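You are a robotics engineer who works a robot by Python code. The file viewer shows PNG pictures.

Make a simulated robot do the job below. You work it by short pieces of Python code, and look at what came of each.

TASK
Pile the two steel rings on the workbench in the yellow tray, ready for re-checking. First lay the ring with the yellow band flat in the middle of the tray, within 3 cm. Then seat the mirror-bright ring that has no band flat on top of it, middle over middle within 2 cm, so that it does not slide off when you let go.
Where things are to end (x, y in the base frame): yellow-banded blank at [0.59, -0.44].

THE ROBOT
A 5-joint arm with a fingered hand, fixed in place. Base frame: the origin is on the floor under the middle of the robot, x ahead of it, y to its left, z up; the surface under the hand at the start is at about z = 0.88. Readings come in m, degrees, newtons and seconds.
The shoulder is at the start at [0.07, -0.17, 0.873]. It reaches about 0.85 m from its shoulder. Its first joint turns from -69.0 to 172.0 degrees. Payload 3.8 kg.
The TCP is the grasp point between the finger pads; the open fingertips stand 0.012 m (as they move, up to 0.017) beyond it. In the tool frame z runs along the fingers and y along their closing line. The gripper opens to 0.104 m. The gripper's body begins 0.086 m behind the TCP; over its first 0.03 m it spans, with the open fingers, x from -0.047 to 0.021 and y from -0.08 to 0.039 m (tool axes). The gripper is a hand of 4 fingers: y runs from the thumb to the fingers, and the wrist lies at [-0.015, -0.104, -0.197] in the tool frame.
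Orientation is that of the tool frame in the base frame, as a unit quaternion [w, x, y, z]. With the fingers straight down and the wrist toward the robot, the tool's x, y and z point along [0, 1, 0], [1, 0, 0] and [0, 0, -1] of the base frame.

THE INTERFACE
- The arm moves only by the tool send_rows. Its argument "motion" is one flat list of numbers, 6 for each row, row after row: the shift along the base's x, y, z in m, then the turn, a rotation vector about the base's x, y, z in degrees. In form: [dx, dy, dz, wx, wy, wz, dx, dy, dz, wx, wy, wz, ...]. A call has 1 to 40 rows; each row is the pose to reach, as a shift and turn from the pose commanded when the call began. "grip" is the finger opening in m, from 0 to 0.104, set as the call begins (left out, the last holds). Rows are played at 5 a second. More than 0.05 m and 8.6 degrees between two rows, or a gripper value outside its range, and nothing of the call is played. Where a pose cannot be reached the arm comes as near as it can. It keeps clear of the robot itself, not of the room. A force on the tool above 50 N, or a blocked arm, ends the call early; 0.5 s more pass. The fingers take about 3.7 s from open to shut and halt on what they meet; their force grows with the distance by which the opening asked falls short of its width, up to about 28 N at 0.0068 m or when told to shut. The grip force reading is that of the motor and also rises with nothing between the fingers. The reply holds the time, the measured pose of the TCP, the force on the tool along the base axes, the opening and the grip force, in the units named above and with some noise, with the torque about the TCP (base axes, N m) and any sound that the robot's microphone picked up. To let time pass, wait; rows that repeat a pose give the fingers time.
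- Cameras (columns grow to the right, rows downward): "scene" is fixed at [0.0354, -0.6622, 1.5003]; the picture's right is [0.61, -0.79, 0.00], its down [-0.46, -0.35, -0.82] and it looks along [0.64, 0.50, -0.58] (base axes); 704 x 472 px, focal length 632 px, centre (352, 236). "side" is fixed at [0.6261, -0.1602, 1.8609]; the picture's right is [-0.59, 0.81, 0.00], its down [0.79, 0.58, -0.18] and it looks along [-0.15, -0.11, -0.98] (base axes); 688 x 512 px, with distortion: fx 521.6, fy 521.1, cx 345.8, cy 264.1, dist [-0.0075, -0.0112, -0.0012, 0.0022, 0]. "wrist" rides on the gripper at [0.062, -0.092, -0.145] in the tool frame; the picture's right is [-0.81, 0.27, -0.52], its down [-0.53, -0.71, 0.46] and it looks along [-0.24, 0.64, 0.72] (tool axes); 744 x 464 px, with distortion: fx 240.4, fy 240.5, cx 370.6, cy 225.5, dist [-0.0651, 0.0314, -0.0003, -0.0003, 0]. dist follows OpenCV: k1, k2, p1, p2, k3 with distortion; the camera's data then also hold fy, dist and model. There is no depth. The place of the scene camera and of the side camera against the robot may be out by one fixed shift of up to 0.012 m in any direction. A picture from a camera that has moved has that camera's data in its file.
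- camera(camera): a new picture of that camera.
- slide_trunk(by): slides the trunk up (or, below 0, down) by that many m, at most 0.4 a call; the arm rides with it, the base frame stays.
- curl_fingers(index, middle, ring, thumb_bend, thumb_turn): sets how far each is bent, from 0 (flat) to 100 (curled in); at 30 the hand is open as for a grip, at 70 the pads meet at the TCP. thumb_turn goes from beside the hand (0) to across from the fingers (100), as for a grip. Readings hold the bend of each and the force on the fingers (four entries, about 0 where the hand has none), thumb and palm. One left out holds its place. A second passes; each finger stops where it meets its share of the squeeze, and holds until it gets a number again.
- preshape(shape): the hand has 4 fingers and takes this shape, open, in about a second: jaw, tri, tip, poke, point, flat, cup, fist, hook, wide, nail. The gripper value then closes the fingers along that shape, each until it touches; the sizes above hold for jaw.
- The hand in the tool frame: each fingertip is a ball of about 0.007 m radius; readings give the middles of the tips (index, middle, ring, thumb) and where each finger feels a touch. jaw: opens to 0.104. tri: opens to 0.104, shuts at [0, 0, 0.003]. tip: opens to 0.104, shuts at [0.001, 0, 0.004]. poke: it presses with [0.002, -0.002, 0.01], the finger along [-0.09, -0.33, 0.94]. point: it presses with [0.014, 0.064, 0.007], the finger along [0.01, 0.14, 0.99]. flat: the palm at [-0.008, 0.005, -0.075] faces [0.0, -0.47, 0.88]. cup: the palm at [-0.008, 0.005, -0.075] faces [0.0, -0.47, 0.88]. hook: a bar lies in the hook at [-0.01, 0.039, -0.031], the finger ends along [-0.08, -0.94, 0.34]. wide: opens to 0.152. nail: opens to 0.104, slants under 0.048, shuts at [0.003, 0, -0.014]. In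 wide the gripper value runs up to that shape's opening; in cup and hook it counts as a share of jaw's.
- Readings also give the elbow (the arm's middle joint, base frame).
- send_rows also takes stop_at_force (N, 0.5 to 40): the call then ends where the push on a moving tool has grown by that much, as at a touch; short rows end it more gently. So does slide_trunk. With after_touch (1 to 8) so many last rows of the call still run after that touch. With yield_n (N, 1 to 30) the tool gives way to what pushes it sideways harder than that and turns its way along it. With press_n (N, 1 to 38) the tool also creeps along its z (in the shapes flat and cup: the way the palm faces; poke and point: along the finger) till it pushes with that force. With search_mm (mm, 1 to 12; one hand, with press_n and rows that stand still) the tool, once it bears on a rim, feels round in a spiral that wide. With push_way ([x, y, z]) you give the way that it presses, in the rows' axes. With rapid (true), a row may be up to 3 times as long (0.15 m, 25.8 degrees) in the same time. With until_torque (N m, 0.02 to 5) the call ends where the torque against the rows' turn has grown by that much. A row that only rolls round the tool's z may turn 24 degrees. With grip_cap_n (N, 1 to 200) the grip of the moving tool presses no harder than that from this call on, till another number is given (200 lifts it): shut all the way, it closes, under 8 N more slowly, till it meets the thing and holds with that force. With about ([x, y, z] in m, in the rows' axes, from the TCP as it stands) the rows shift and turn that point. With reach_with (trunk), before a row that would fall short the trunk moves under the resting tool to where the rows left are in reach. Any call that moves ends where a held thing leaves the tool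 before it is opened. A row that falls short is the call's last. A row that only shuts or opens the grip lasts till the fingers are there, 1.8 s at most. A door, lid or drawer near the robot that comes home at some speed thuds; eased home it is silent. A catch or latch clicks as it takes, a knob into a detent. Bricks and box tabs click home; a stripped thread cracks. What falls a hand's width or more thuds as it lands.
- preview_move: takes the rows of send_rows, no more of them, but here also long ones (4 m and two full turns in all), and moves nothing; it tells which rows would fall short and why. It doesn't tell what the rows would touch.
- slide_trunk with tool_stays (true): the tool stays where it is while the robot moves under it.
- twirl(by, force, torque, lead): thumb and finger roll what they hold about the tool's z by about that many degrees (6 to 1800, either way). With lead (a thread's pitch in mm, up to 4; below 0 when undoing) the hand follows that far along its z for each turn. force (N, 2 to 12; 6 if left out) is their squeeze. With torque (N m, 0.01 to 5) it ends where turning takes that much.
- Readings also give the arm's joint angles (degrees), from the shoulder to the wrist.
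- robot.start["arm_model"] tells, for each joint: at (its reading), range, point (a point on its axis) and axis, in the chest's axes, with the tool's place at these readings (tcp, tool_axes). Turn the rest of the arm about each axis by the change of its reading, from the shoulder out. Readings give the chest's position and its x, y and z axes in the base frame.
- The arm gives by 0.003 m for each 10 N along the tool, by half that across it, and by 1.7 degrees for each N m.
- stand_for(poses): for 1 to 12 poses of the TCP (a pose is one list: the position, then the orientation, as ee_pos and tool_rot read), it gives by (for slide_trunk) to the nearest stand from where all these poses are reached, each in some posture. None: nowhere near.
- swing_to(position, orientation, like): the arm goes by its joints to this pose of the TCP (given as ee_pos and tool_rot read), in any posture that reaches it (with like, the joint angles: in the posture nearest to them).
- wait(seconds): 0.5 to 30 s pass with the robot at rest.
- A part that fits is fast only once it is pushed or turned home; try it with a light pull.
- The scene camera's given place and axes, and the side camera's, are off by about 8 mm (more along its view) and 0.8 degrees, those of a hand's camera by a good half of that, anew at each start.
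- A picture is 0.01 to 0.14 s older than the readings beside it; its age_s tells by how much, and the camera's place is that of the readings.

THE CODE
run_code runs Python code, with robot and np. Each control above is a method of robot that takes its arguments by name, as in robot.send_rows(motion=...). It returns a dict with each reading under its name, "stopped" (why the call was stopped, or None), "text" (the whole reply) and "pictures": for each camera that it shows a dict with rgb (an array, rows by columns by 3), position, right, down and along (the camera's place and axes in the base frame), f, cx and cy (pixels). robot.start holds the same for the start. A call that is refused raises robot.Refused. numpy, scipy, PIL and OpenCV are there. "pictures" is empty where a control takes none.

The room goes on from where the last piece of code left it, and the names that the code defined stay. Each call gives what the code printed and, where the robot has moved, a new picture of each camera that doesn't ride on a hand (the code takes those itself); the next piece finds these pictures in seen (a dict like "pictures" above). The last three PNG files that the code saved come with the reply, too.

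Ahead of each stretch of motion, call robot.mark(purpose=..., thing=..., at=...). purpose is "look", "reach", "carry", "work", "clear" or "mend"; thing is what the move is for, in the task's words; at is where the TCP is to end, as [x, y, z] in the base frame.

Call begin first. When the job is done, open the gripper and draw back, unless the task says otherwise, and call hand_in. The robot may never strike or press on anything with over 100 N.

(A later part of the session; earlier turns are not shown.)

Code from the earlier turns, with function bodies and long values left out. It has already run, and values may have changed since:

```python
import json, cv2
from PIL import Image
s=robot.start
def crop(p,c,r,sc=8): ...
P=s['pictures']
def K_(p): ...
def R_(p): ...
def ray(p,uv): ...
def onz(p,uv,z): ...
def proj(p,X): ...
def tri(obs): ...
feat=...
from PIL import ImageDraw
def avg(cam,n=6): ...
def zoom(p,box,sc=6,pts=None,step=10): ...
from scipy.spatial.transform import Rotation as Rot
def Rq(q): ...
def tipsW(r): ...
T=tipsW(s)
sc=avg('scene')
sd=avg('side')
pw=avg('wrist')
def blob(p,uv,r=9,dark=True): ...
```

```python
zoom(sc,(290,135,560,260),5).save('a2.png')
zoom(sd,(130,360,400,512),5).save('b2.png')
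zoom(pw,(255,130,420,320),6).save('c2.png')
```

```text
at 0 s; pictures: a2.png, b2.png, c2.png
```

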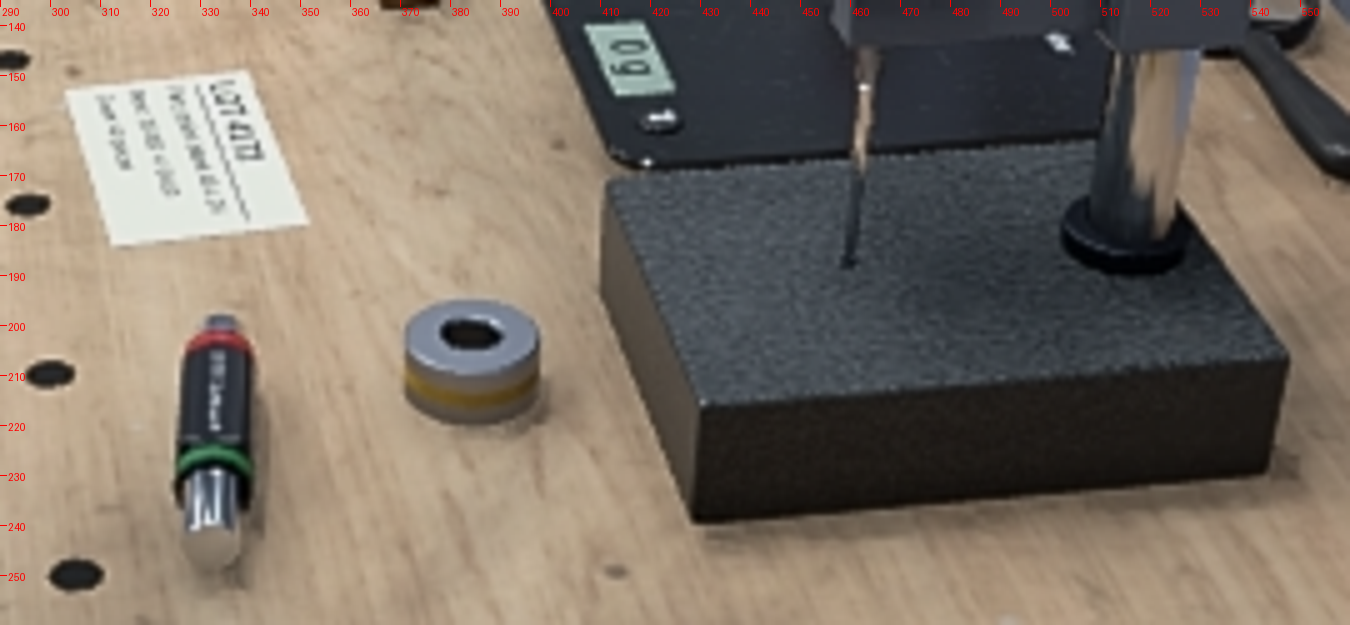

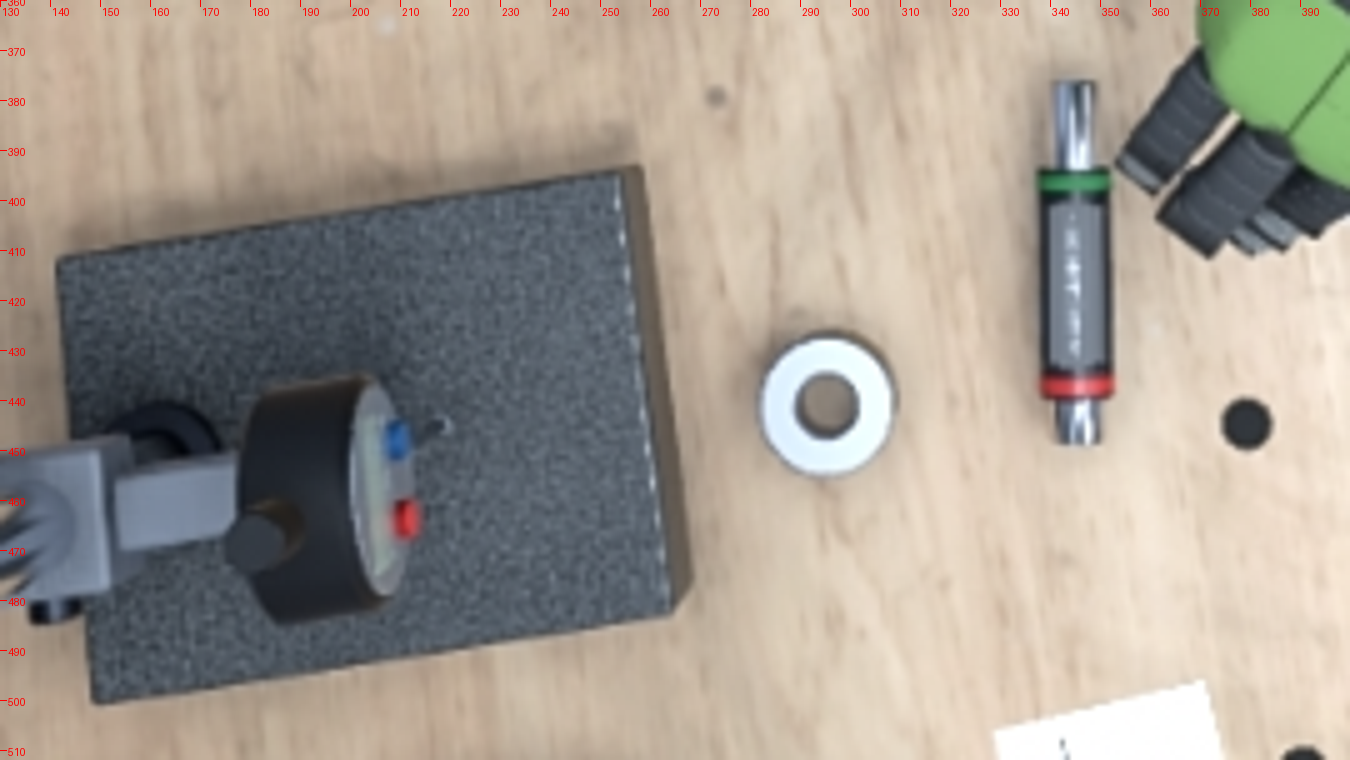

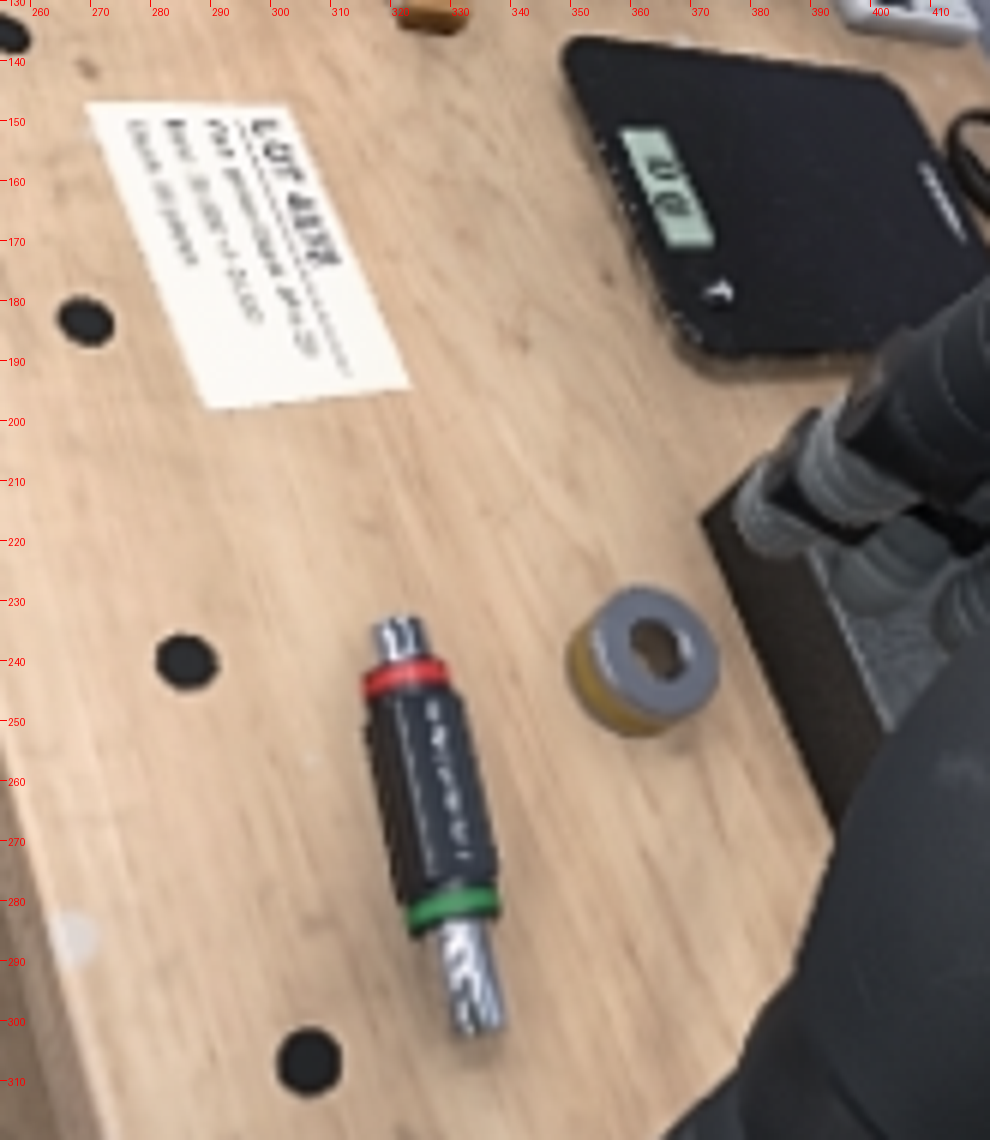

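```python
from scipy.optimize import least_squares
views={'sc':('scene',sc),'sd':('side',sd),'w0':('wrist',pw)}
# name: (plane or None, {view:uv})
L={
'h0':('t',{'sc':(319.3,358.28),'sd':(348.27,251.84)}),
'h1':('t',{'sc':(311.64,298.7),'sd':(358.16,313.24),'w0':(331,384.8)}),
'h2':('t',{'sc':(305.33,250.08),'w0':(306.59,307.09)}),
'h3':('t',{'sc':(300.07,209.86),'sd':(379.34,444.89),'w0':(286.1,240.42)}),
'h4':('t',{'sc':(295.74,176.05),'w0':(269.44,183.71)}),
'h5':('t',{'sc':(291.93,147.15),'w0':(255.6,135.6)}),
'h6':('t',{'sc':blob(sc,(288.6,122.2),6),'w0':blob(pw,(244,94.3),7)}),
'p1':('t',{'sc':(312.2,184.3),'sd':(371,496),'w0':(289.5,198.3)}),
'p2':('t',{'sc':(351.8,179.8),'sd':(328.6,506.2),'w0':(323.8,194.5)}),
'p3':('t',{'sc':(302.8,153),'w0':(269,146.8)}),
'p4':('t',{'sc':(339.6,149),'w0':(303,147.6)}),
's1':('t',{'sc':(390.3,387.6),'sd':(300.7,227.5)}),
's2':('t',{'sc':(413.2,249.4),'sd':(273.2,379.3)}),
's3':('t',{'sc':(352,289.8),'sd':(326.5,324.2)}),
's4':('t',{'sc':(568.6,366.3),'sd':(180.4,246.7)}),
's5':('t',{'sc':(584.6,221),'sd':(107.7,426.3)}),
'g1b':('t',{'sc':(428.5,239.7),'sd':(258.4,393.2)}),
'g2b':('t',{'sc':(410,194),'sd':(268.6,476),'w0':(371.7,216.5)}),
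'g1t':('g',{'sc':(430.3,215.8),'sd':(254.3,394)}),
'g2t':('g',{'sc':(411.2,170.6),'sd':(264.5,483)}),
'g3t':('g',{'sc':(548,205.8),'sd':(141,411.6)}),
'tr1':('r',{'sc':(475.3,278.8),'sd':(228.3,317.5),'w0':(446.3,335.3)}),
'tr2':('r',{'sc':(555.3,318.2),'sd':(179.2,272.4),'w0':(489.2,364.8)}),
'tr3':('r',{'sc':(474.3,406.8),'sd':(250.3,196)}),
'tr4':('r',{'sc':(389.7,353.2),'sd':(300,238)}),
'trb4':('t',{'sc':(388,370.3),'sd':(302,241),'w0':(412.3,459.3)}),
'A':(None,{'sc':(384.4,202.1),'sd':(295.5,441.25),'w0':(364.2,238.4)}),
'B':(None,{'sc':(334.5,324.1),'sd':(338.4,270.8),'w0':(372,437.8)}),
}
known=[('sc',T[0],(293.6,96.0),1.5),('sc',T[1],(303.2,99.5),1.5),('sc',T[2],(312,99.8),1.5),('sc',T[3],(237,126.2),1.5),
('w0',T[0],(383.5,216.5),2),('w0',T[1],(400,225.5),2),('w0',T[2],(416.5,232.5),2.5),('w0',T[3],(343.5,360),6)]
def corr(p,x):
    q=dict(p);R=R_(p);U,_,Vt=np.linalg.svd(R);R=U@Vt
    q['position']=np.array(p['position'])+R@x[:3]
    R2=R@Rot.from_rotvec(x[3:6]).as_matrix(); q['right'],q['down'],q['along']=R2.T; return q
cams=['scene','side','wrist']; planes=['t','g','r']
def BA(extra=None):
    names=list(L)
    x0=np.r_[np.zeros(18),np.zeros(3),[0.89,0.94,0.925],np.concatenate([tri([(views[v][1],uv) for v,uv in L[n][1].items()])[0] for n in names])]
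    def unpack(x):
        C={c:x[6*i:6*i+6] for i,c in enumerate(cams)}
        return C,x[18:21],dict(zip(planes,x[21:24])),dict(zip(names,x[24:].reshape(-1,3)))
    def res(x):
        C,sh,Z,X=unpack(x);V={v:corr(p,C[c]) for v,(c,p) in views.items()};r=[]
        for n in names:
            for v,uv in L[n][1].items(): r+=list((proj(V[v],X[n])[0]-uv)/0.5)
            if L[n][0]: r.append((X[n][2]-Z[L[n][0]])/0.0005)
        for v,Xk,uv,sg in known: r+=list((proj(V[v],Xk)[0]-uv)/sg)
        for c,v in (('scene','sc'),('side','sd')):
            r+=list((C[c][:3]-R_(views[v][1]).T@sh)/np.array([.005,.005,.008]))+list(C[c][3:]/np.radians(.5))
        r+=list(sh/0.005)+list(C['wrist'][:3]/0.003)+list(C['wrist'][3:]/np.radians(.3))
        if extra: r+=extra(Z,X)
        return np.array(r)
    o=least_squares(res,x0,x_scale=0.01,loss='soft_l1',f_scale=2)
    sg=np.sqrt(np.diag(np.linalg.inv(o.jac.T@o.jac)))
    return unpack(o.x),unpack(sg),o
(C,sh,Z,X),(Cs,_,Zs,Xs),o=BA()
print(o.cost,len(o.fun),np.abs(o.fun).max())
for c in cams: print(c,C[c][:3],np.degrees(C[c][3:]))
print(sh,Z,Zs)
for n in X: print(n,X[n],Xs[n])
print('tray',np.mean([X['tr%d'%i] for i in (1,2,3,4)],0))
print([np.linalg.norm(X['h%d'%i]-X['h%d'%(i+1)]) for i in range(6)])
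```

```text
16.598147026916696 195 3.225155128359071
scene [ 0.0023  0.0121 -0.0091] [-0.3352  0.3738  0.6507]
side [-0.006  -0.0041  0.0037] [ 0.0136 -0.0829  0.1561]
wrist [0.0004 0.0005 0.0097] [-0.1495 -0.4563 -0.3089]
[-0.0024 -0.0054 -0.0032] {'t': np.float64(0.8843644648263095), 'g': np.float64(0.9336707650963667), 'r': np.float64(0.9153523372845166)} {'t': np.float64(0.0026142258129516296), 'g': np.float64(0.0023953749844226498), 'r': np.float64(0.0025203460450120654)}
h0 [ 0.4581 -0.2871  0.8843] [0.002  0.0021 0.0027]
h1 [ 0.5419 -0.203   0.8843] [0.0016 0.0015 0.0026]
h2 [ 0.6261 -0.1189  0.8843] [0.0016 0.0013 0.0026]
h3 [ 0.7102 -0.0346  0.8843] [0.0019 0.0015 0.0026]
h4 [0.7941 0.0492 0.8843] [0.0027 0.0022 0.0027]
h5 [0.8781 0.1334 0.8844] [0.0035 0.003  0.0027]
h6 [0.9618 0.2173 0.8843] [0.0044 0.0039 0.0027]
p1 [0.7896 0.0039 0.8844] [0.0024 0.0018 0.0026]
p2 [ 0.8469 -0.046   0.8844] [0.0028 0.0017 0.0027]
p3 [0.8728 0.0992 0.8843] [0.0034 0.0027 0.0027]
p4 [0.9299 0.0489 0.8844] [0.0038 0.0025 0.0027]
s1 [ 0.4732 -0.3891  0.8843] [0.0021 0.0026 0.0027]
s2 [ 0.7314 -0.2572  0.8843] [0.0021 0.0018 0.0026]
s3 [ 0.5931 -0.2385  0.8843] [0.0017 0.0017 0.0026]
s4 [ 0.6398 -0.5525  0.8843] [0.0024 0.0038 0.0027]
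s5 [ 0.9753 -0.4479  0.8843] [0.0039 0.0033 0.0027]
g1b [ 0.7675 -0.2637  0.8845] [0.0023 0.0019 0.0027]
g2b [ 0.8698 -0.1617  0.8845] [0.0029 0.0017 0.0027]
g1t [ 0.7655 -0.2642  0.9337] [0.0022 0.0019 0.0024]
g2t [ 0.8701 -0.1608  0.9336] [0.0028 0.0017 0.0024]
g3t [ 0.9047 -0.4029  0.9338] [0.0033 0.0029 0.0024]
tr1 [ 0.6897 -0.3873  0.9153] [0.002  0.0025 0.0025]
tr2 [ 0.6789 -0.5119  0.9156] [0.0023 0.0035 0.0026]
tr3 [ 0.485  -0.4961  0.9152] [0.0022 0.0034 0.0025]
tr4 [ 0.4954 -0.3715  0.9153] [0.0019 0.0025 0.0025]
trb4 [ 0.4944 -0.3709  0.8845] [0.0019 0.0025 0.0026]
A [ 0.7902 -0.159   0.9064] [0.0023 0.0015 0.0027]
B [ 0.5016 -0.278   0.9067] [0.0017 0.0019 0.0025]
tray [ 0.5872 -0.4417  0.9154]
[np.float64(0.11874281921197638), np.float64(0.11905223266986903), np.float64(0.11907975886366602), np.float64(0.11854111995487922), np.float64(0.11898186773895078), np.float64(0.11848608182119985)]
at 0 s; pictures: none, as the robot has not moved
```

```python
am=s['arm_model']; J=[0,1,3,5,6]
q0=np.array(am['at']); pts=np.array(am['point']); axs=np.array(am['axis']); rng=np.array(am['range'])
def FK(q5,h):
    q=q0.copy(); q[J]=q5
    R=np.eye(3);t=np.array([0.0,0,h]);out=[]
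    for j in J:
        out.append(R@pts[j]+t)
        Rj=Rot.from_rotvec(axs[j]/np.linalg.norm(axs[j])*np.radians(q[j]-q0[j])).as_matrix()
        t=t+R@(pts[j]-Rj@pts[j]);R=R@Rj
    return R@np.array(am['tcp'])+t,R@np.array([[0,1,0],[1,0,0],[0,0,-1.]]),out
R0=np.array([[0,1,0],[1,0,0],[0,0,-1.]])
def ori(yaw,lean,pitch):
    # lean>0: about the closing line, hand body toward +y ; pitch>0: fingers point outward
    return (Rot.from_euler('z',yaw,degrees=True)*Rot.from_euler('y',-pitch,degrees=True)*Rot.from_euler('x',-lean,degrees=True)).as_matrix()@R0
def IK(p,lean,pitch,h,qi=(60,5,60,-70,0)):
    def f(x):
        pp,R,_=FK(x[:5],h)
        return np.r_[(pp-p)*100,Rot.from_matrix(R@ori(x[5],lean,pitch).T).as_rotvec()*10]
    lo=np.r_[rng[J,0],-120];lo[2]=11
    o=least_squares(f,np.r_[qi,0.],bounds=(lo,np.r_[rng[J,1],120]))
    return o.x[:5],o.x[5],np.linalg.norm(o.fun)
print(FK(q0[J],0.873)[:2])
np.set_printoptions(precision=3,suppress=True,linewidth=160)
pA=np.array([.791,-.159,.902]);pB=np.array([.502,-.279,.902]);pT=np.array([.588,-.442,.906])
for h in (1.10,1.15,1.2,1.25):
    print('h',h)
    for n,p,cfg in (('A',pA,[(0,0),(12,0),(12,4),(18,4),(18,8)]),('T',pT,[(0,0),(12,4),(18,4)]),('B',pB,[(0,0),(0,4)]),('B+',pB+[0,0,.07],[(0,0)])):
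        for le,pi in cfg:
            q,y,e=IK(p,le,pi,h); o_=FK(q,h)[2]
            print(' ',n,le,pi,q.round(1),'yaw %.1f err %.3f'%(y,e),'elbow',o_[2],'wrist',o_[3])
Vsc,Vsd=corr(sc,C['scene']),corr(sd,C['side'])
print('bench corner',onz(Vsd,(366,190),Z['t']),onz(Vsd,(421,511),Z['t']))
print('gauge',onz(Vsd,(345,376),.897),onz(Vsd,(345.5,448),.897))
print('dial',tri([(Vsc,(457.5,122)),(Vsd,(209.5,448))]),tri([(Vsc,(473,70)),(Vsd,(181.5,467.5))]))
```

```text
(array([ 0.5894, -0.101 ,  1.1357]), array([[ 0.,  1.,  0.],
       [ 1.,  0.,  0.],
       [ 0.,  0., -1.]]))
h 1.1
  A 0 0 [ 75.9   0.4  30.9 -69.7   0.2] yaw -0.5 err 0.000 elbow [ 0.406 -0.172  1.046] wrist [ 0.686 -0.173  1.099]
  A 12 0 [ 74.4  -0.6  33.9 -69.7 -19.7] yaw 16.2 err 0.000 elbow [ 0.405 -0.166  1.037] wrist [ 0.683 -0.163  1.098]
  A 12 4 [ 69.1  -0.6  43.8 -70.5 -18.2] yaw 14.9 err 0.000 elbow [ 0.398 -0.166  1.007] wrist [ 0.67  -0.164  1.09 ]
  A 18 4 [ 67.2  -1.   47.4 -70.3 -26.7] yaw 22.0 err 0.000 elbow [ 0.394 -0.164  0.996] wrist [ 0.664 -0.16   1.086]
  A 18 8 [ 63.5  -0.9  53.7 -69.1 -24.8] yaw 20.5 err 0.000 elbow [ 0.387 -0.164  0.975] wrist [ 0.653 -0.161  1.078]
  T 0 0 [  45.9   31.6   89.2 -108.7   37.3] yaw -55.1 err 0.000 elbow [ 0.298 -0.347  0.92 ] wrist [ 0.516 -0.365  1.103]
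  T 12 4 [  43.1   31.2   93.1 -103.5   16.2] yaw -34.8 err 0.000 elbow [ 0.29  -0.346  0.909] wrist [ 0.506 -0.353  1.094]
  T 18 4 [  42.2   31.    94.4 -101.7    6.9] yaw -26.3 err 0.000 elbow [ 0.287 -0.344  0.904] wrist [ 0.503 -0.348  1.09 ]
  B 0 0 [  26.4   20.3  131.8 -115.    24.4] yaw -26.4 err 1.969 elbow [ 0.238 -0.287  0.828] wrist [ 0.376 -0.23   1.071]
  B 0 4 [  26.3   20.5  132.4 -115.    24.7] yaw -26.5 err 1.315 elbow [ 0.237 -0.288  0.828] wrist [ 0.373 -0.229  1.072]
  B+ 0 0 [  31.7   21.7  137.3 -115.    21.3] yaw -23.4 err 3.893 elbow [ 0.261 -0.295  0.847] wrist [ 0.351 -0.225  1.109]
h 1.15
  A 0 0 [ 72.3   0.3  28.5 -63.8   0.2] yaw -0.5 err 0.000 elbow [ 0.402 -0.172  1.075] wrist [ 0.686 -0.173  1.099]
  A 12 0 [ 70.7  -0.6  31.8 -63.8 -19.8] yaw 16.3 err 0.000 elbow [ 0.4   -0.166  1.066] wrist [ 0.683 -0.163  1.098]
  A 12 4 [ 65.3  -0.5  41.9 -64.7 -18.2] yaw 15.0 err 0.000 elbow [ 0.391 -0.166  1.035] wrist [ 0.67  -0.164  1.09 ]
  A 18 4 [ 63.3  -1.   45.4 -64.4 -26.8] yaw 22.0 err 0.000 elbow [ 0.386 -0.164  1.024] wrist [ 0.664 -0.16   1.086]
  A 18 8 [ 59.5  -0.9  51.6 -63.  -24.9] yaw 20.5 err 0.000 elbow [ 0.378 -0.164  1.004] wrist [ 0.653 -0.161  1.078]
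  T 0 0 [  40.    31.    88.4 -103.1   41. ] yaw -55.9 err 0.000 elbow [ 0.28  -0.344  0.946] wrist [ 0.517 -0.364  1.103]
  T 12 4 [ 37.1  30.8  92.2 -97.4  19.3] yaw -34.8 err 0.000 elbow [ 0.27  -0.343  0.936] wrist [ 0.506 -0.353  1.094]
  T 18 4 [ 36.1  30.6  93.4 -95.4   9.8] yaw -26.0 err 0.000 elbow [ 0.266 -0.342  0.931] wrist [ 0.503 -0.349  1.09 ]
  B 0 0 [  23.9   19.2  126.2 -115.    27.9] yaw -30.2 err 0.522 elbow [ 0.227 -0.281  0.869] wrist [ 0.397 -0.234  1.092]
  B 0 4 [  23.1   19.5  127.3 -114.1   28. ] yaw -29.8 err 0.000 elbow [ 0.223 -0.283  0.868] wrist [ 0.392 -0.234  1.091]
  B+ 0 0 [  27.8   20.7  133.7 -115.    23.4] yaw -25.3 err 2.532 elbow [ 0.244 -0.29   0.883] wrist [ 0.368 -0.228  1.132]
h 1.2
  A 0 0 [ 72.6   0.3  17.9 -53.4   0.2] yaw -0.5 err 0.000 elbow [ 0.403 -0.172  1.127] wrist [ 0.686 -0.173  1.099]
  A 12 0 [ 69.7  -0.6  23.9 -54.9 -19.8] yaw 16.2 err 0.000 elbow [ 0.399 -0.166  1.11 ] wrist [ 0.683 -0.163  1.098]
  A 12 4 [ 63.   -0.5  36.6 -57.1 -18.2] yaw 15.0 err 0.000 elbow [ 0.386 -0.166  1.072] wrist [ 0.67  -0.164  1.09 ]
  A 18 4 [ 60.8  -1.   40.5 -57.  -26.8] yaw 22.0 err 0.000 elbow [ 0.381 -0.164  1.06 ] wrist [ 0.664 -0.16   1.086]
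  A 18 8 [ 56.8  -0.9  46.9 -55.7 -24.9] yaw 20.5 err 0.000 elbow [ 0.37  -0.164  1.039] wrist [ 0.653 -0.161  1.078]
  T 0 0 [ 34.9  30.2  86.3 -96.5  43.3] yaw -55.4 err 0.000 elbow [ 0.262 -0.34   0.977] wrist [ 0.516 -0.365  1.103]
  T 12 4 [ 31.9  30.1  90.  -90.3  21.2] yaw -33.7 err 0.000 elbow [ 0.25  -0.34   0.966] wrist [ 0.505 -0.355  1.094]
  T 18 4 [ 30.8  29.9  91.2 -88.1  11.6] yaw -24.7 err 0.000 elbow [ 0.246 -0.339  0.963] wrist [ 0.501 -0.35   1.09 ]
  B 0 0 [  18.6   18.7  122.2 -108.7   30.3] yaw -31.2 err 0.000 elbow [ 0.201 -0.278  0.905] wrist [ 0.405 -0.238  1.099]
  B 0 4 [  15.7   19.3  124.7 -104.    29.1] yaw -28.2 err 0.000 elbow [ 0.185 -0.282  0.9  ] wrist [ 0.391 -0.237  1.091]
  B+ 0 0 [  24.8   19.7  128.6 -115.    26.3] yaw -28.4 err 1.106 elbow [ 0.231 -0.284  0.922] wrist [ 0.388 -0.232  1.154]
h 1.25
  A 0 0 [ 70.7   0.4  11.  -42.5   0.6] yaw -0.8 err 0.463 elbow [ 0.4   -0.172  1.166] wrist [ 0.676 -0.173  1.096]
  A 12 0 [ 70.7  -0.6  11.  -41.5 -19.7] yaw 16.2 err 0.326 elbow [ 0.4   -0.166  1.166] wrist [ 0.676 -0.163  1.095]
  A 12 4 [ 63.8  -0.5  24.8 -46.1 -18.2] yaw 14.9 err 0.000 elbow [ 0.388 -0.166  1.127] wrist [ 0.67  -0.164  1.09 ]
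  A 18 4 [ 60.7  -0.9  30.6 -47.  -26.8] yaw 22.0 err 0.000 elbow [ 0.38  -0.164  1.11 ] wrist [ 0.664 -0.16   1.086]
  A 18 8 [ 55.9  -0.8  38.7 -46.6 -24.9] yaw 20.5 err 0.000 elbow [ 0.368 -0.165  1.085] wrist [ 0.653 -0.161  1.078]
  T 0 0 [ 30.6  29.2  82.9 -88.7  44.2] yaw -53.8 err 0.000 elbow [ 0.247 -0.335  1.01 ] wrist [ 0.514 -0.367  1.103]
  T 12 4 [ 27.5  29.1  86.5 -82.1  21.9] yaw -31.7 err 0.000 elbow [ 0.233 -0.335  1.001] wrist [ 0.502 -0.358  1.094]
  T 18 4 [ 26.4  28.9  87.7 -79.8  12.2] yaw -22.7 err 0.000 elbow [ 0.229 -0.334  0.997] wrist [ 0.497 -0.354  1.09 ]
  B 0 0 [ 12.4  18.1 118.4 -98.5  30.4] yaw -29.1 err 0.000 elbow [ 0.169 -0.275  0.941] wrist [ 0.403 -0.241  1.099]
  B 0 4 [  9.5  18.8 120.6 -93.3  29.1] yaw -26.0 err 0.000 elbow [ 0.152 -0.279  0.938] wrist [ 0.389 -0.241  1.091]
  B+ 0 0 [  21.4   18.8  123.3 -112.6   30. ] yaw -31.8 err 0.000 elbow [ 0.215 -0.279  0.962] wrist [ 0.405 -0.237  1.169]
bench corner [ 0.338 -0.332  0.884] [0.758 0.089 0.884]
gauge [ 0.649 -0.155  0.897] [ 0.749 -0.081  0.897]
dial (array([ 0.845, -0.256,  1.064]), [np.float64(0.0003689094954806899), np.float64(0.00036890949548078515)]) (array([ 0.865, -0.262,  1.143]), [np.float64(0.0004902437580750688), np.float64(0.0004902437580751437)])
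at 0 s; pictures: none, as the robot has not moved
```

```python
from scipy.interpolate import CubicSpline, BSpline
def quat(R):
    q=Rot.from_matrix(R).as_quat(); return [float(q[3]),*map(float,q[:3])]
def bez(cp,n,ease=True):
    cp=np.array(cp,float);k=len(cp)-1
    b=BSpline(np.r_[np.zeros(k+1),np.ones(k+1)],cp,k); u=np.linspace(0,1,400);Pp=b(u)
    sl=np.r_[0,np.cumsum(np.linalg.norm(np.diff(Pp[:,:3],axis=0),axis=1))];sl/=sl[-1]
    t=np.arange(1,n+1)/n; e=t*t*(3-2*t) if ease else t
    return b(np.interp(e,sl,u))
cmd={'p':np.array([0.5894,-0.101,1.1358]),'R':R0.copy(),'h':0.873}
def rows(path,h=None,show=True):
    h=h or cmd['h'];out=[];qi=np.array(last['joint angles'])[J];qi[2]=max(qi[2],12)
    for w in path:
        q,y,e=IK(w[:3],w[3],w[4],h,qi);qi=q
        R=ori(y,w[3],w[4])
        out.append(np.r_[w[:3]-cmd['p'],np.degrees(Rot.from_matrix(R@cmd['R'].T).as_rotvec())])
        if show: print(w.round(3),'yaw %.1f e %.2f'%(y,e),q.round(0))
    out=np.array(out);d=np.diff(np.vstack([np.zeros(6),out]),axis=0)
    print('max step',np.linalg.norm(d[:,:3],axis=1).max(),np.linalg.norm(d[:,3:],axis=1).max())
    return [float(v) for v in out.ravel()],path[-1][:3].copy(),R
last=s
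H=1.238
poses=[]
for p,le,pi in ((pA,15,3),(pA+[0,0,.06],15,3),(pT,15,3),(pB,0,0),(pB+[0,0,.06],0,0),(pT+[0,0,.022],0,0)):
    q,y,e=IK(p,le,pi,H);print(q,y,e);poses.append([*map(float,p),*quat(ori(y,le,pi))])
print(robot.stand_for(poses=poses)['text'])
mid=np.array([.69,-.13,1.04,8,3])
for h in np.linspace(.873,H,6): print(h,IK(mid[:3],8,3,h))
m,pe,Re=rows(bez([[*cmd['p'],0,0],mid],7))
print(robot.preview_move(motion=m)['text'])
```

```text
[ 63.356  -0.756  28.237 -49.234 -23.038] 18.89513831491806 1.6055776477864973e-14
[ 63.959  -0.781  39.05  -60.65  -23.044] 18.926335411816847 4.520943085661403e-14
[ 28.838  29.056  87.112 -84.059  16.621] -28.190085949626148 3.93718159960706e-12
[  13.791   18.289  119.481 -100.966   30.45 ] -29.654116472226416 3.571697620416651e-14
[  21.641   18.824  123.433 -113.024   29.917] -31.846037204426988 2.694797936536895e-10
[ 33.44   29.913  85.342 -94.092  43.772] -55.00940491875643 5.487410331464801e-14
by: None
0.873 (array([113.314,  -2.808,  26.459, -99.076, -10.585]), np.float64(11.089331250244445), np.float64(1.5483159996536175e-10))
0.946 (array([  94.612,   -2.934,   54.746, -108.667,  -11.928]), np.float64(12.452050079546076), np.float64(2.1154622963177986e-11))
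1.019 (array([  81.768,   -3.07 ,   68.599, -109.695,  -12.963]), np.float64(13.350726538977868), np.float64(5.6610515025456194e-14))
1.092 (array([  70.621,   -3.173,   77.165, -107.139,  -13.903]), np.float64(14.0180383043279), np.float64(4.679167673187757e-11))
1.165 (array([  60.623,   -3.227,   81.908, -101.91 ,  -14.716]), np.float64(14.454428675527046), np.float64(1.386319787893872e-10))
1.238 (array([ 51.813,  -3.224,  83.258, -94.47 , -15.346]), np.float64(14.653788023553105), np.float64(4.133761377306064e-13))
[ 0.595 -0.103  1.13   0.443  0.166] yaw 0.8 e 0.00 [ 126.   -5.   25. -114.    4.]
[ 0.609 -0.107  1.117  1.586  0.595] yaw 2.7 e 0.00 [ 123.   -5.   27. -113.    2.]
[ 0.629 -0.112  1.098  3.149  1.181] yaw 5.0 e 0.00 [ 120.   -4.   29. -110.   -2.]
[ 0.65  -0.119  1.078  4.851  1.819] yaw 7.3 e 0.00 [ 117.   -4.   29. -107.   -5.]
[ 0.67  -0.124  1.059  6.414  2.405] yaw 9.3 e 0.00 [ 115.   -3.   28. -103.   -8.]
[ 0.684 -0.128  1.045  7.557  2.834] yaw 10.6 e 0.00 [ 114.   -3.   27. -100.  -10.]
[ 0.69 -0.13  1.04  8.    3.  ] yaw 11.1 e 0.00 [113.  -3.  26. -99. -11.]
max step 0.03020283367526656 2.9197817212676385
every row is in reach
fingertips at the last pose, as now bent (base frame): [[0.746, -0.114, 1.039], [0.75, -0.13, 1.04], [0.753, -0.146, 1.047], [0.632, -0.142, 1.035]]
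at 0 s; pictures: scene, side
```

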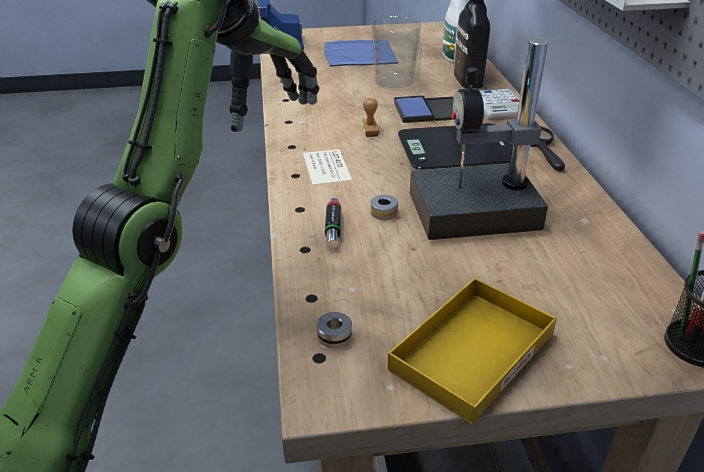

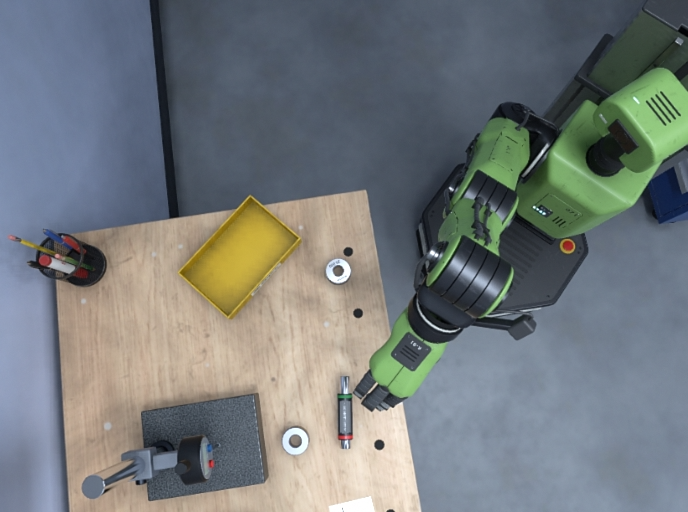

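```python
for i,p in enumerate(poses): print(i,robot.stand_for(poses=[p])['text'])
for c in ((0,1),(0,1,2),(3,4),(3,5),(0,3)): print(c,robot.stand_for(poses=[poses[i] for i in c])['text'])
for p in poses:
    R=Rq(p[3:]).as_matrix()
    print(robot.preview_move(motion=[*map(float,np.array(p[:3])-cmd['p']),*map(float,np.degrees(Rot.from_matrix(R@R0.T).as_rotvec()))])['text'])
```

```text
0 by: None
1 by: None
2 by: None
3 by: None
4 by: None
5 by: 0.3
(0, 1) by: None
(0, 1, 2) by: None
(3, 4) by: None
(3, 5) by: None
(0, 3) by: None
would fall short: row 1 (row 1: the arm is stretched; short by 0.034 m and 3.0 degrees; the last pose is in reach with the trunk moved by 0.05 m; with reach_with the robot looks for a place from which the rows are in reach)
fingertips at the last pose, as now bent (base frame): [[0.844, -0.136, 0.9], [0.851, -0.151, 0.904], [0.855, -0.166, 0.912], [0.736, -0.179, 0.897]]
would fall short: row 1 (row 1: the arm is stretched; short by 0.148 m and 13.0 degrees; the last pose is in reach with the trunk moved by 0.1 m; with reach_with the robot looks for a place from which the rows are in reach)
fingertips at the last pose, as now bent (base frame): [[0.844, -0.136, 0.96], [0.851, -0.151, 0.964], [0.855, -0.166, 0.972], [0.736, -0.179, 0.957]]
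would fall short: row 1 (row 1: joint 4 at its end (1 is at the shoulder); short by 0.404 m and 33.0 degrees; the last pose is in reach with the trunk moved by 0.15 m; with reach_with the robot looks for a place from which the rows are in reach)
fingertips at the last pose, as now bent (base frame): [[0.642, -0.465, 0.904], [0.634, -0.48, 0.908], [0.627, -0.494, 0.916], [0.536, -0.415, 0.901]]
would fall short: row 1 (row 1: joint 4 at its end (1 is at the shoulder); short by 0.303 m and 29.0 degrees; the last pose is in reach with the trunk moved by 0.35 m; with reach_with the robot looks for a place from which the rows are in reach)
fingertips at the last pose, as now bent (base frame): [[0.555, -0.303, 0.899], [0.548, -0.318, 0.898], [0.539, -0.333, 0.902], [0.451, -0.25, 0.9]]
would fall short: row 1 (row 1: joint 4 at its end (1 is at the shoulder); short by 0.26 m and 32.0 degrees; the last pose is in reach with the trunk moved by 0.4 m; with reach_with the robot looks for a place from which the rows are in reach)
fingertips at the last pose, as now bent (base frame): [[0.554, -0.305, 0.959], [0.546, -0.32, 0.958], [0.537, -0.334, 0.962], [0.452, -0.248, 0.96]]
would fall short: row 1 (row 1: joint 4 at its end (1 is at the shoulder); short by 0.393 m and 54.0 degrees; the last pose is in reach with the trunk moved by 0.25 m; with reach_with the robot looks for a place from which the rows are in reach)
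fingertips at the last pose, as now bent (base frame): [[0.626, -0.486, 0.925], [0.613, -0.497, 0.924], [0.599, -0.507, 0.928], [0.554, -0.394, 0.926]]
at 0 s; pictures: scene, side
```

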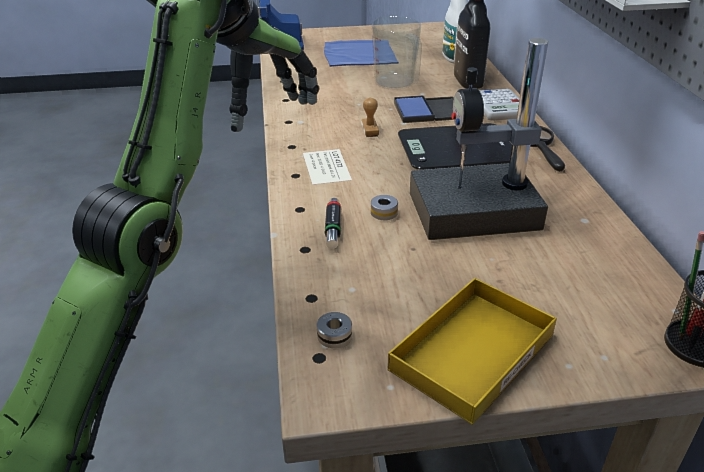

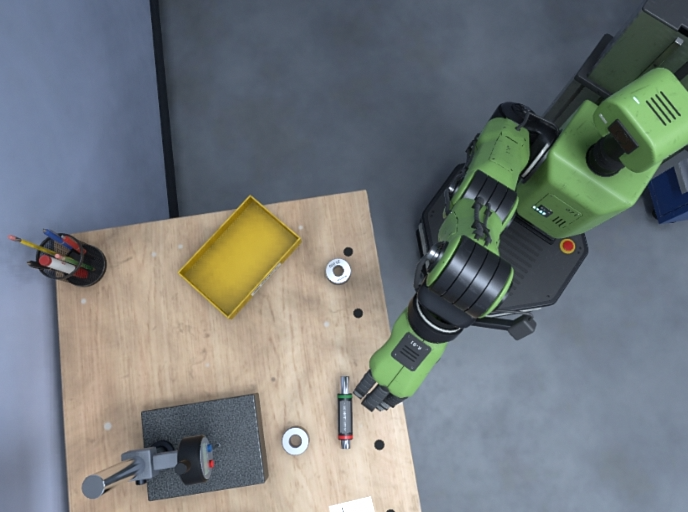

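```python
def show(r):
    print({k:r.get(k) for k in ('stopped','time','ee_pos','tool_rot','wrist_force','wrist_torque','grip_width','grip_force','bend','finger forces','fingertips','joint angles','chest position')})
def go(path,**kw):
    global last
    m,pe,Re=rows(path,show=False)
    pv=robot.preview_move(motion=m)['text']
    if not pv.startswith('every row'): print(pv); raise RuntimeError('not in reach')
    last=robot.send_rows(motion=m,**kw)
    if last['stopped'] is None: cmd['p'],cmd['R']=pe,Re
    else: cmd['p'],cmd['R']=np.array(last['ee_pos']),Rq(last['tool_rot']).as_matrix()
    print(last['text']); return last
mid=np.array([.70,-.159,1.025,15,3])
for h in np.linspace(.873,H,4): print(h,IK(mid[:3],15,3,h))
robot.mark(purpose='reach',thing='ring with the yellow band',at=[0.791,-0.159,0.903])
last=robot.preshape(shape='tri'); show(last)
go(bez([[*cmd['p'],0,0],mid],8),grip=0.072)
w1=avg('wrist',3); s1=avg('scene',3); r1=last
last=robot.slide_trunk(by=0.365,tool_stays=True); print(last['text'])
w2=avg('wrist',4); s2=avg('scene',4); d2=avg('side',4); r2=last
Image.fromarray(w2['rgb']).resize((1488,928),Image.LANCZOS).save('w.png')
```

```text
0.873 (array([108.223,  -0.872,  34.109, -99.969, -22.131]), np.float64(18.379569454174337), np.float64(2.6662162230991545e-11))
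0.9946666666666667 (array([  83.254,   -0.942,   66.29 , -107.182,  -22.7  ]), np.float64(18.906033335912824), np.float64(1.000453853192129e-11))
1.1163333333333334 (array([  65.142,   -0.99 ,   79.192, -101.977,  -23.153]), np.float64(19.203369406735725), np.float64(2.2415075755590038e-14))
1.238 (array([ 50.392,  -0.994,  81.976, -90.014, -23.475]), np.float64(19.307682262928292), np.float64(3.336665030148029e-14))
{'stopped': None, 'time': 0.9, 'ee_pos': [0.5894, -0.1008, 1.1358], 'tool_rot': [0.001, 0.707, 0.707, 0.0], 'wrist_force': [-0.8, 0.2, -0.1], 'wrist_torque': [-0.02, 0.02, -0.03], 'grip_width': 0.1023, 'grip_force': 0.0, 'bend': [31.0, 30.0, 92.0, 30.0, 97.0], 'finger forces': [0.0, 0.1, 0.0, 0.0, 0.1, 0.0], 'fingertips': [[0.008, 0.0578, 0.0022], [-0.0092, 0.0588, 0.004], [-0.0251, -0.0063, -0.0495], [0.0005, -0.0587, 0.0025]], 'joint angles': [126.9, -5.0, 0.0, 24.1, 0.0, -114.0, 5.0], 'chest position': [0.0007, -0.0, 0.8722]}
max step 0.03065136007804204 4.4642007679425335
time: 3.0
ee_pos: [0.7008, -0.1601, 1.0245]
tool_rot: [0.121, 0.584, 0.801, -0.054]
wrist_force: [-0.1, -0.1, 0.0]
wrist_torque: [-0.01, -0.01, 0.02]
grip_width: 0.0721
grip_force: 0.0
shape: tri
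bend: [43.0, 42.0, 95.0, 42.0, 99.0]
finger forces: [0.1, 0.0, 0.0, 0.0, 0.1, 0.1]
fingertips: [[0.0081, 0.0431, 0.004], [-0.0088, 0.0437, 0.0039], [-0.0246, -0.0072, -0.055], [0.0005, -0.0444, 0.0027]]
joint angles: [108.2, -0.9, 0.0, 34.4, 0.0, -99.9, -21.9]
elbow: [0.3815, -0.1655, 1.0068]
joints allow a turn about the tool's z of: [0.0, 0.0]
trunk travel left (down, up): [-0.325, 0.615]
chest position: [0.0006, 0.0001, 0.8722]
chest axes: [[1.0, 0.0, 0.0001], [0.0, 1.0, 0.0], [-0.0001, 0.0, 1.0]]
time: 5.9
ee_pos: [0.7, -0.1585, 1.0247]
tool_rot: [0.12, 0.584, 0.801, -0.053]
wrist_force: [-1.2, 0.2, -0.4]
wrist_torque: [0.01, 0.0, -0.01]
grip_width: 0.0721
grip_force: 0.0
shape: tri
bend: [43.0, 42.0, 95.0, 42.0, 99.0]
finger forces: [0.0, 0.0, 0.0, 0.0, 0.1, 0.0]
fingertips: [[0.0081, 0.0431, 0.004], [-0.0088, 0.0437, 0.0039], [-0.0246, -0.0072, -0.055], [0.0005, -0.0444, 0.0027]]
joint angles: [104.3, -0.9, 0.0, 40.6, 0.0, -102.3, -21.9]
elbow: [0.3916, -0.1641, 0.9973]
out of reach, approached as far as the arm can: row 1
trunk travel left (down, up): [-0.338, 0.602]
chest position: [-0.0003, 0.0, 0.8853]
chest axes: [[1.0, 0.0, -0.0001], [0.0, 1.0, 0.0001], [0.0001, -0.0001, 1.0]]
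at 6 s; pictures: scene, side, w.png
```

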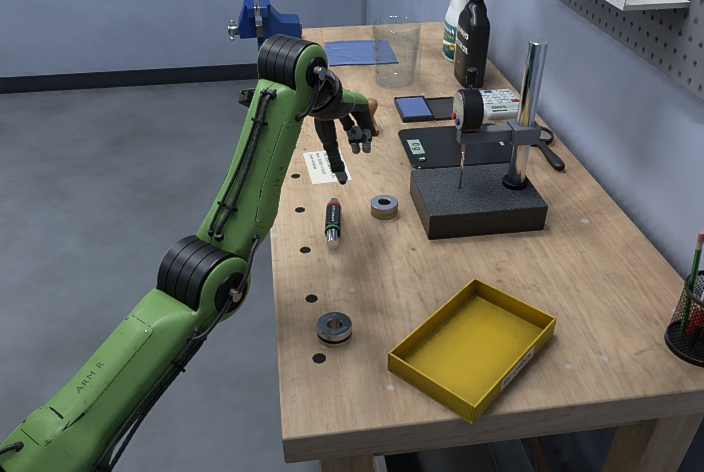

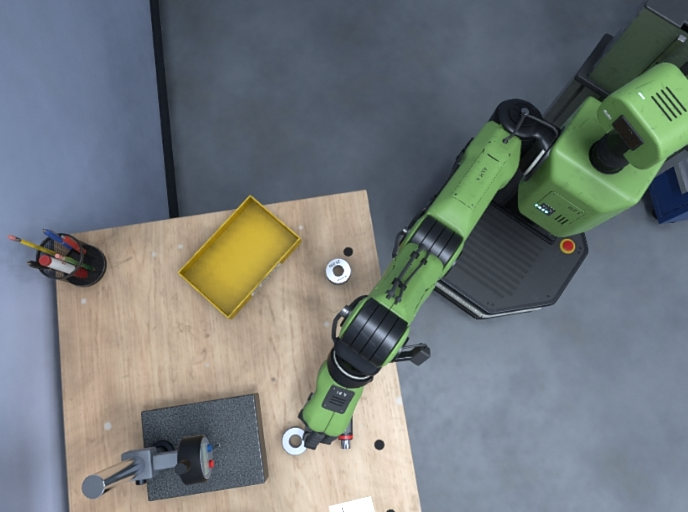

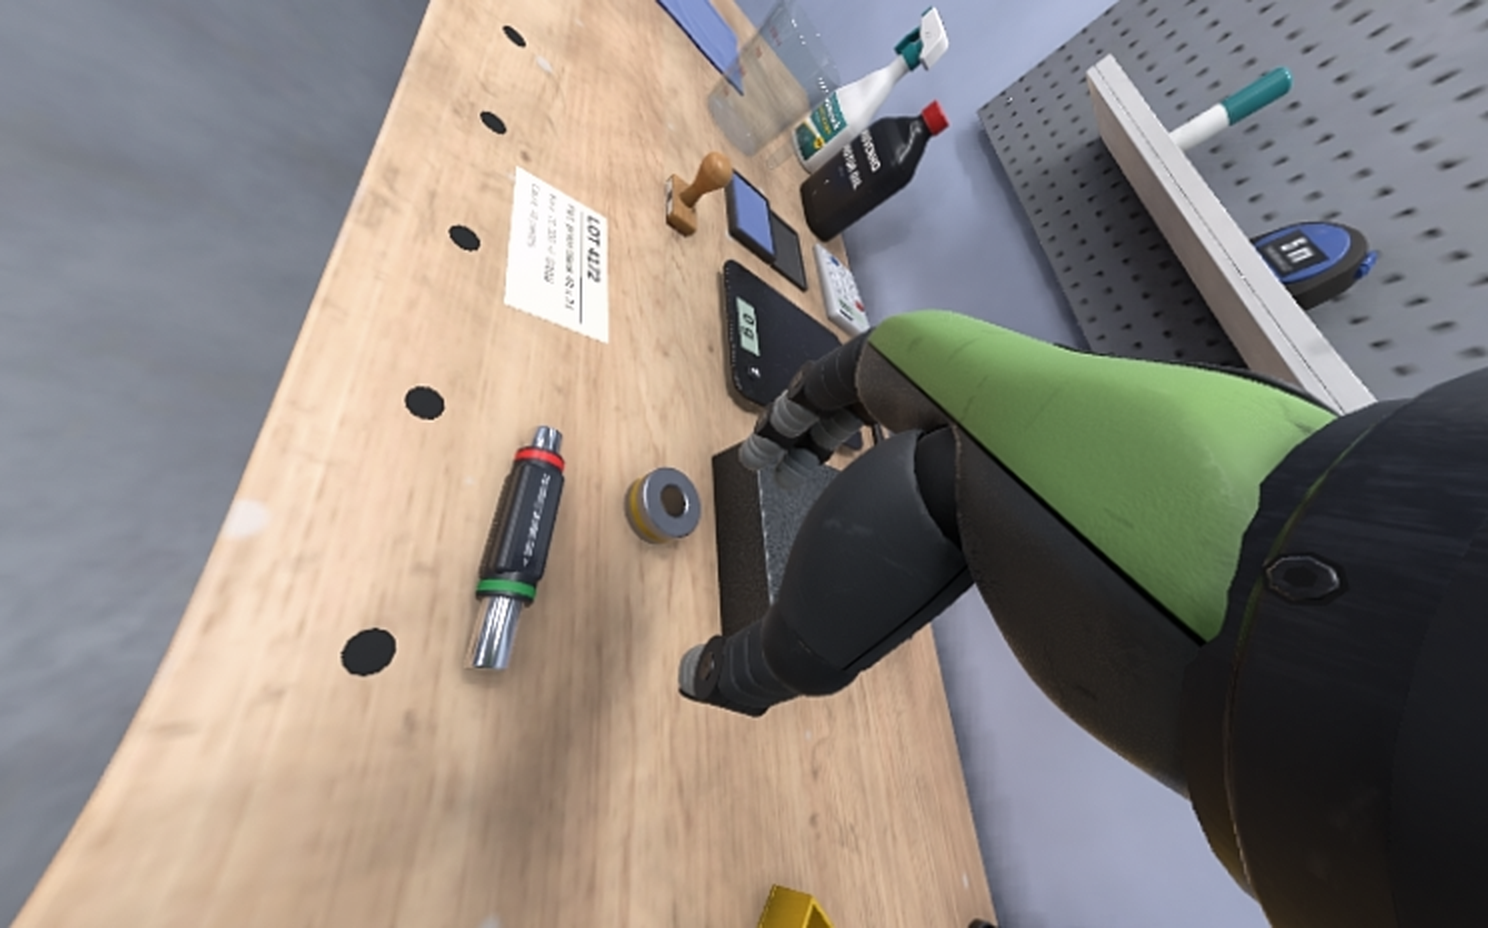

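```python
print(robot.preview_move(motion=[v for i in range(1,29) for v in (0,0,-0.0125*i,0,0,0)])['text'])
print(robot.preview_move(motion=[0,0,-0.002,0,0,0])['text'])
W2=corr(w2,C['wrist']); names=list(X)
pp=proj(W2,np.array([X[n] for n in names]))
for n,u in zip(names,pp):
    if n in('h2','h3','h4','h5','h6'): print(n,u,blob(w2,u,17 if n!='h6' else 10))
zoom(w2,(240,70,420,290),5,pp).save('a.png')
T2=tipsW(r2)
zoom(w2,(300,200,420,370),7,np.r_[pp,proj(W2,T2)]).save('b.png')
zoom(s2,(300,110,410,230),8,proj(corr(s2,C['scene']),T2)).save('c.png')
```

```text
every row is in reach
fingertips at the last pose, as now bent (base frame): [[0.739, -0.139, 0.672], [0.745, -0.155, 0.676], [0.693, -0.172, 0.734], [0.659, -0.173, 0.67]]
every row is in reach
fingertips at the last pose, as now bent (base frame): [[0.739, -0.139, 1.02], [0.745, -0.155, 1.024], [0.693, -0.172, 1.082], [0.659, -0.173, 1.018]]
h2 [182.64  325.954] (np.float64(184.45), np.float64(326.1))
h3 [210.659 200.58 ] (np.float64(212.43), np.float64(201.51))
h4 [230.802 117.923] (np.float64(232.33), np.float64(119.06))
h5 [245.3    59.783] (np.float64(246.71), np.float64(61.36))
h6 [255.74   16.532] (np.float64(257.23), np.float64(18.18))
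at 6 s; pictures: scene, side, a.png, b.png, c.png
```

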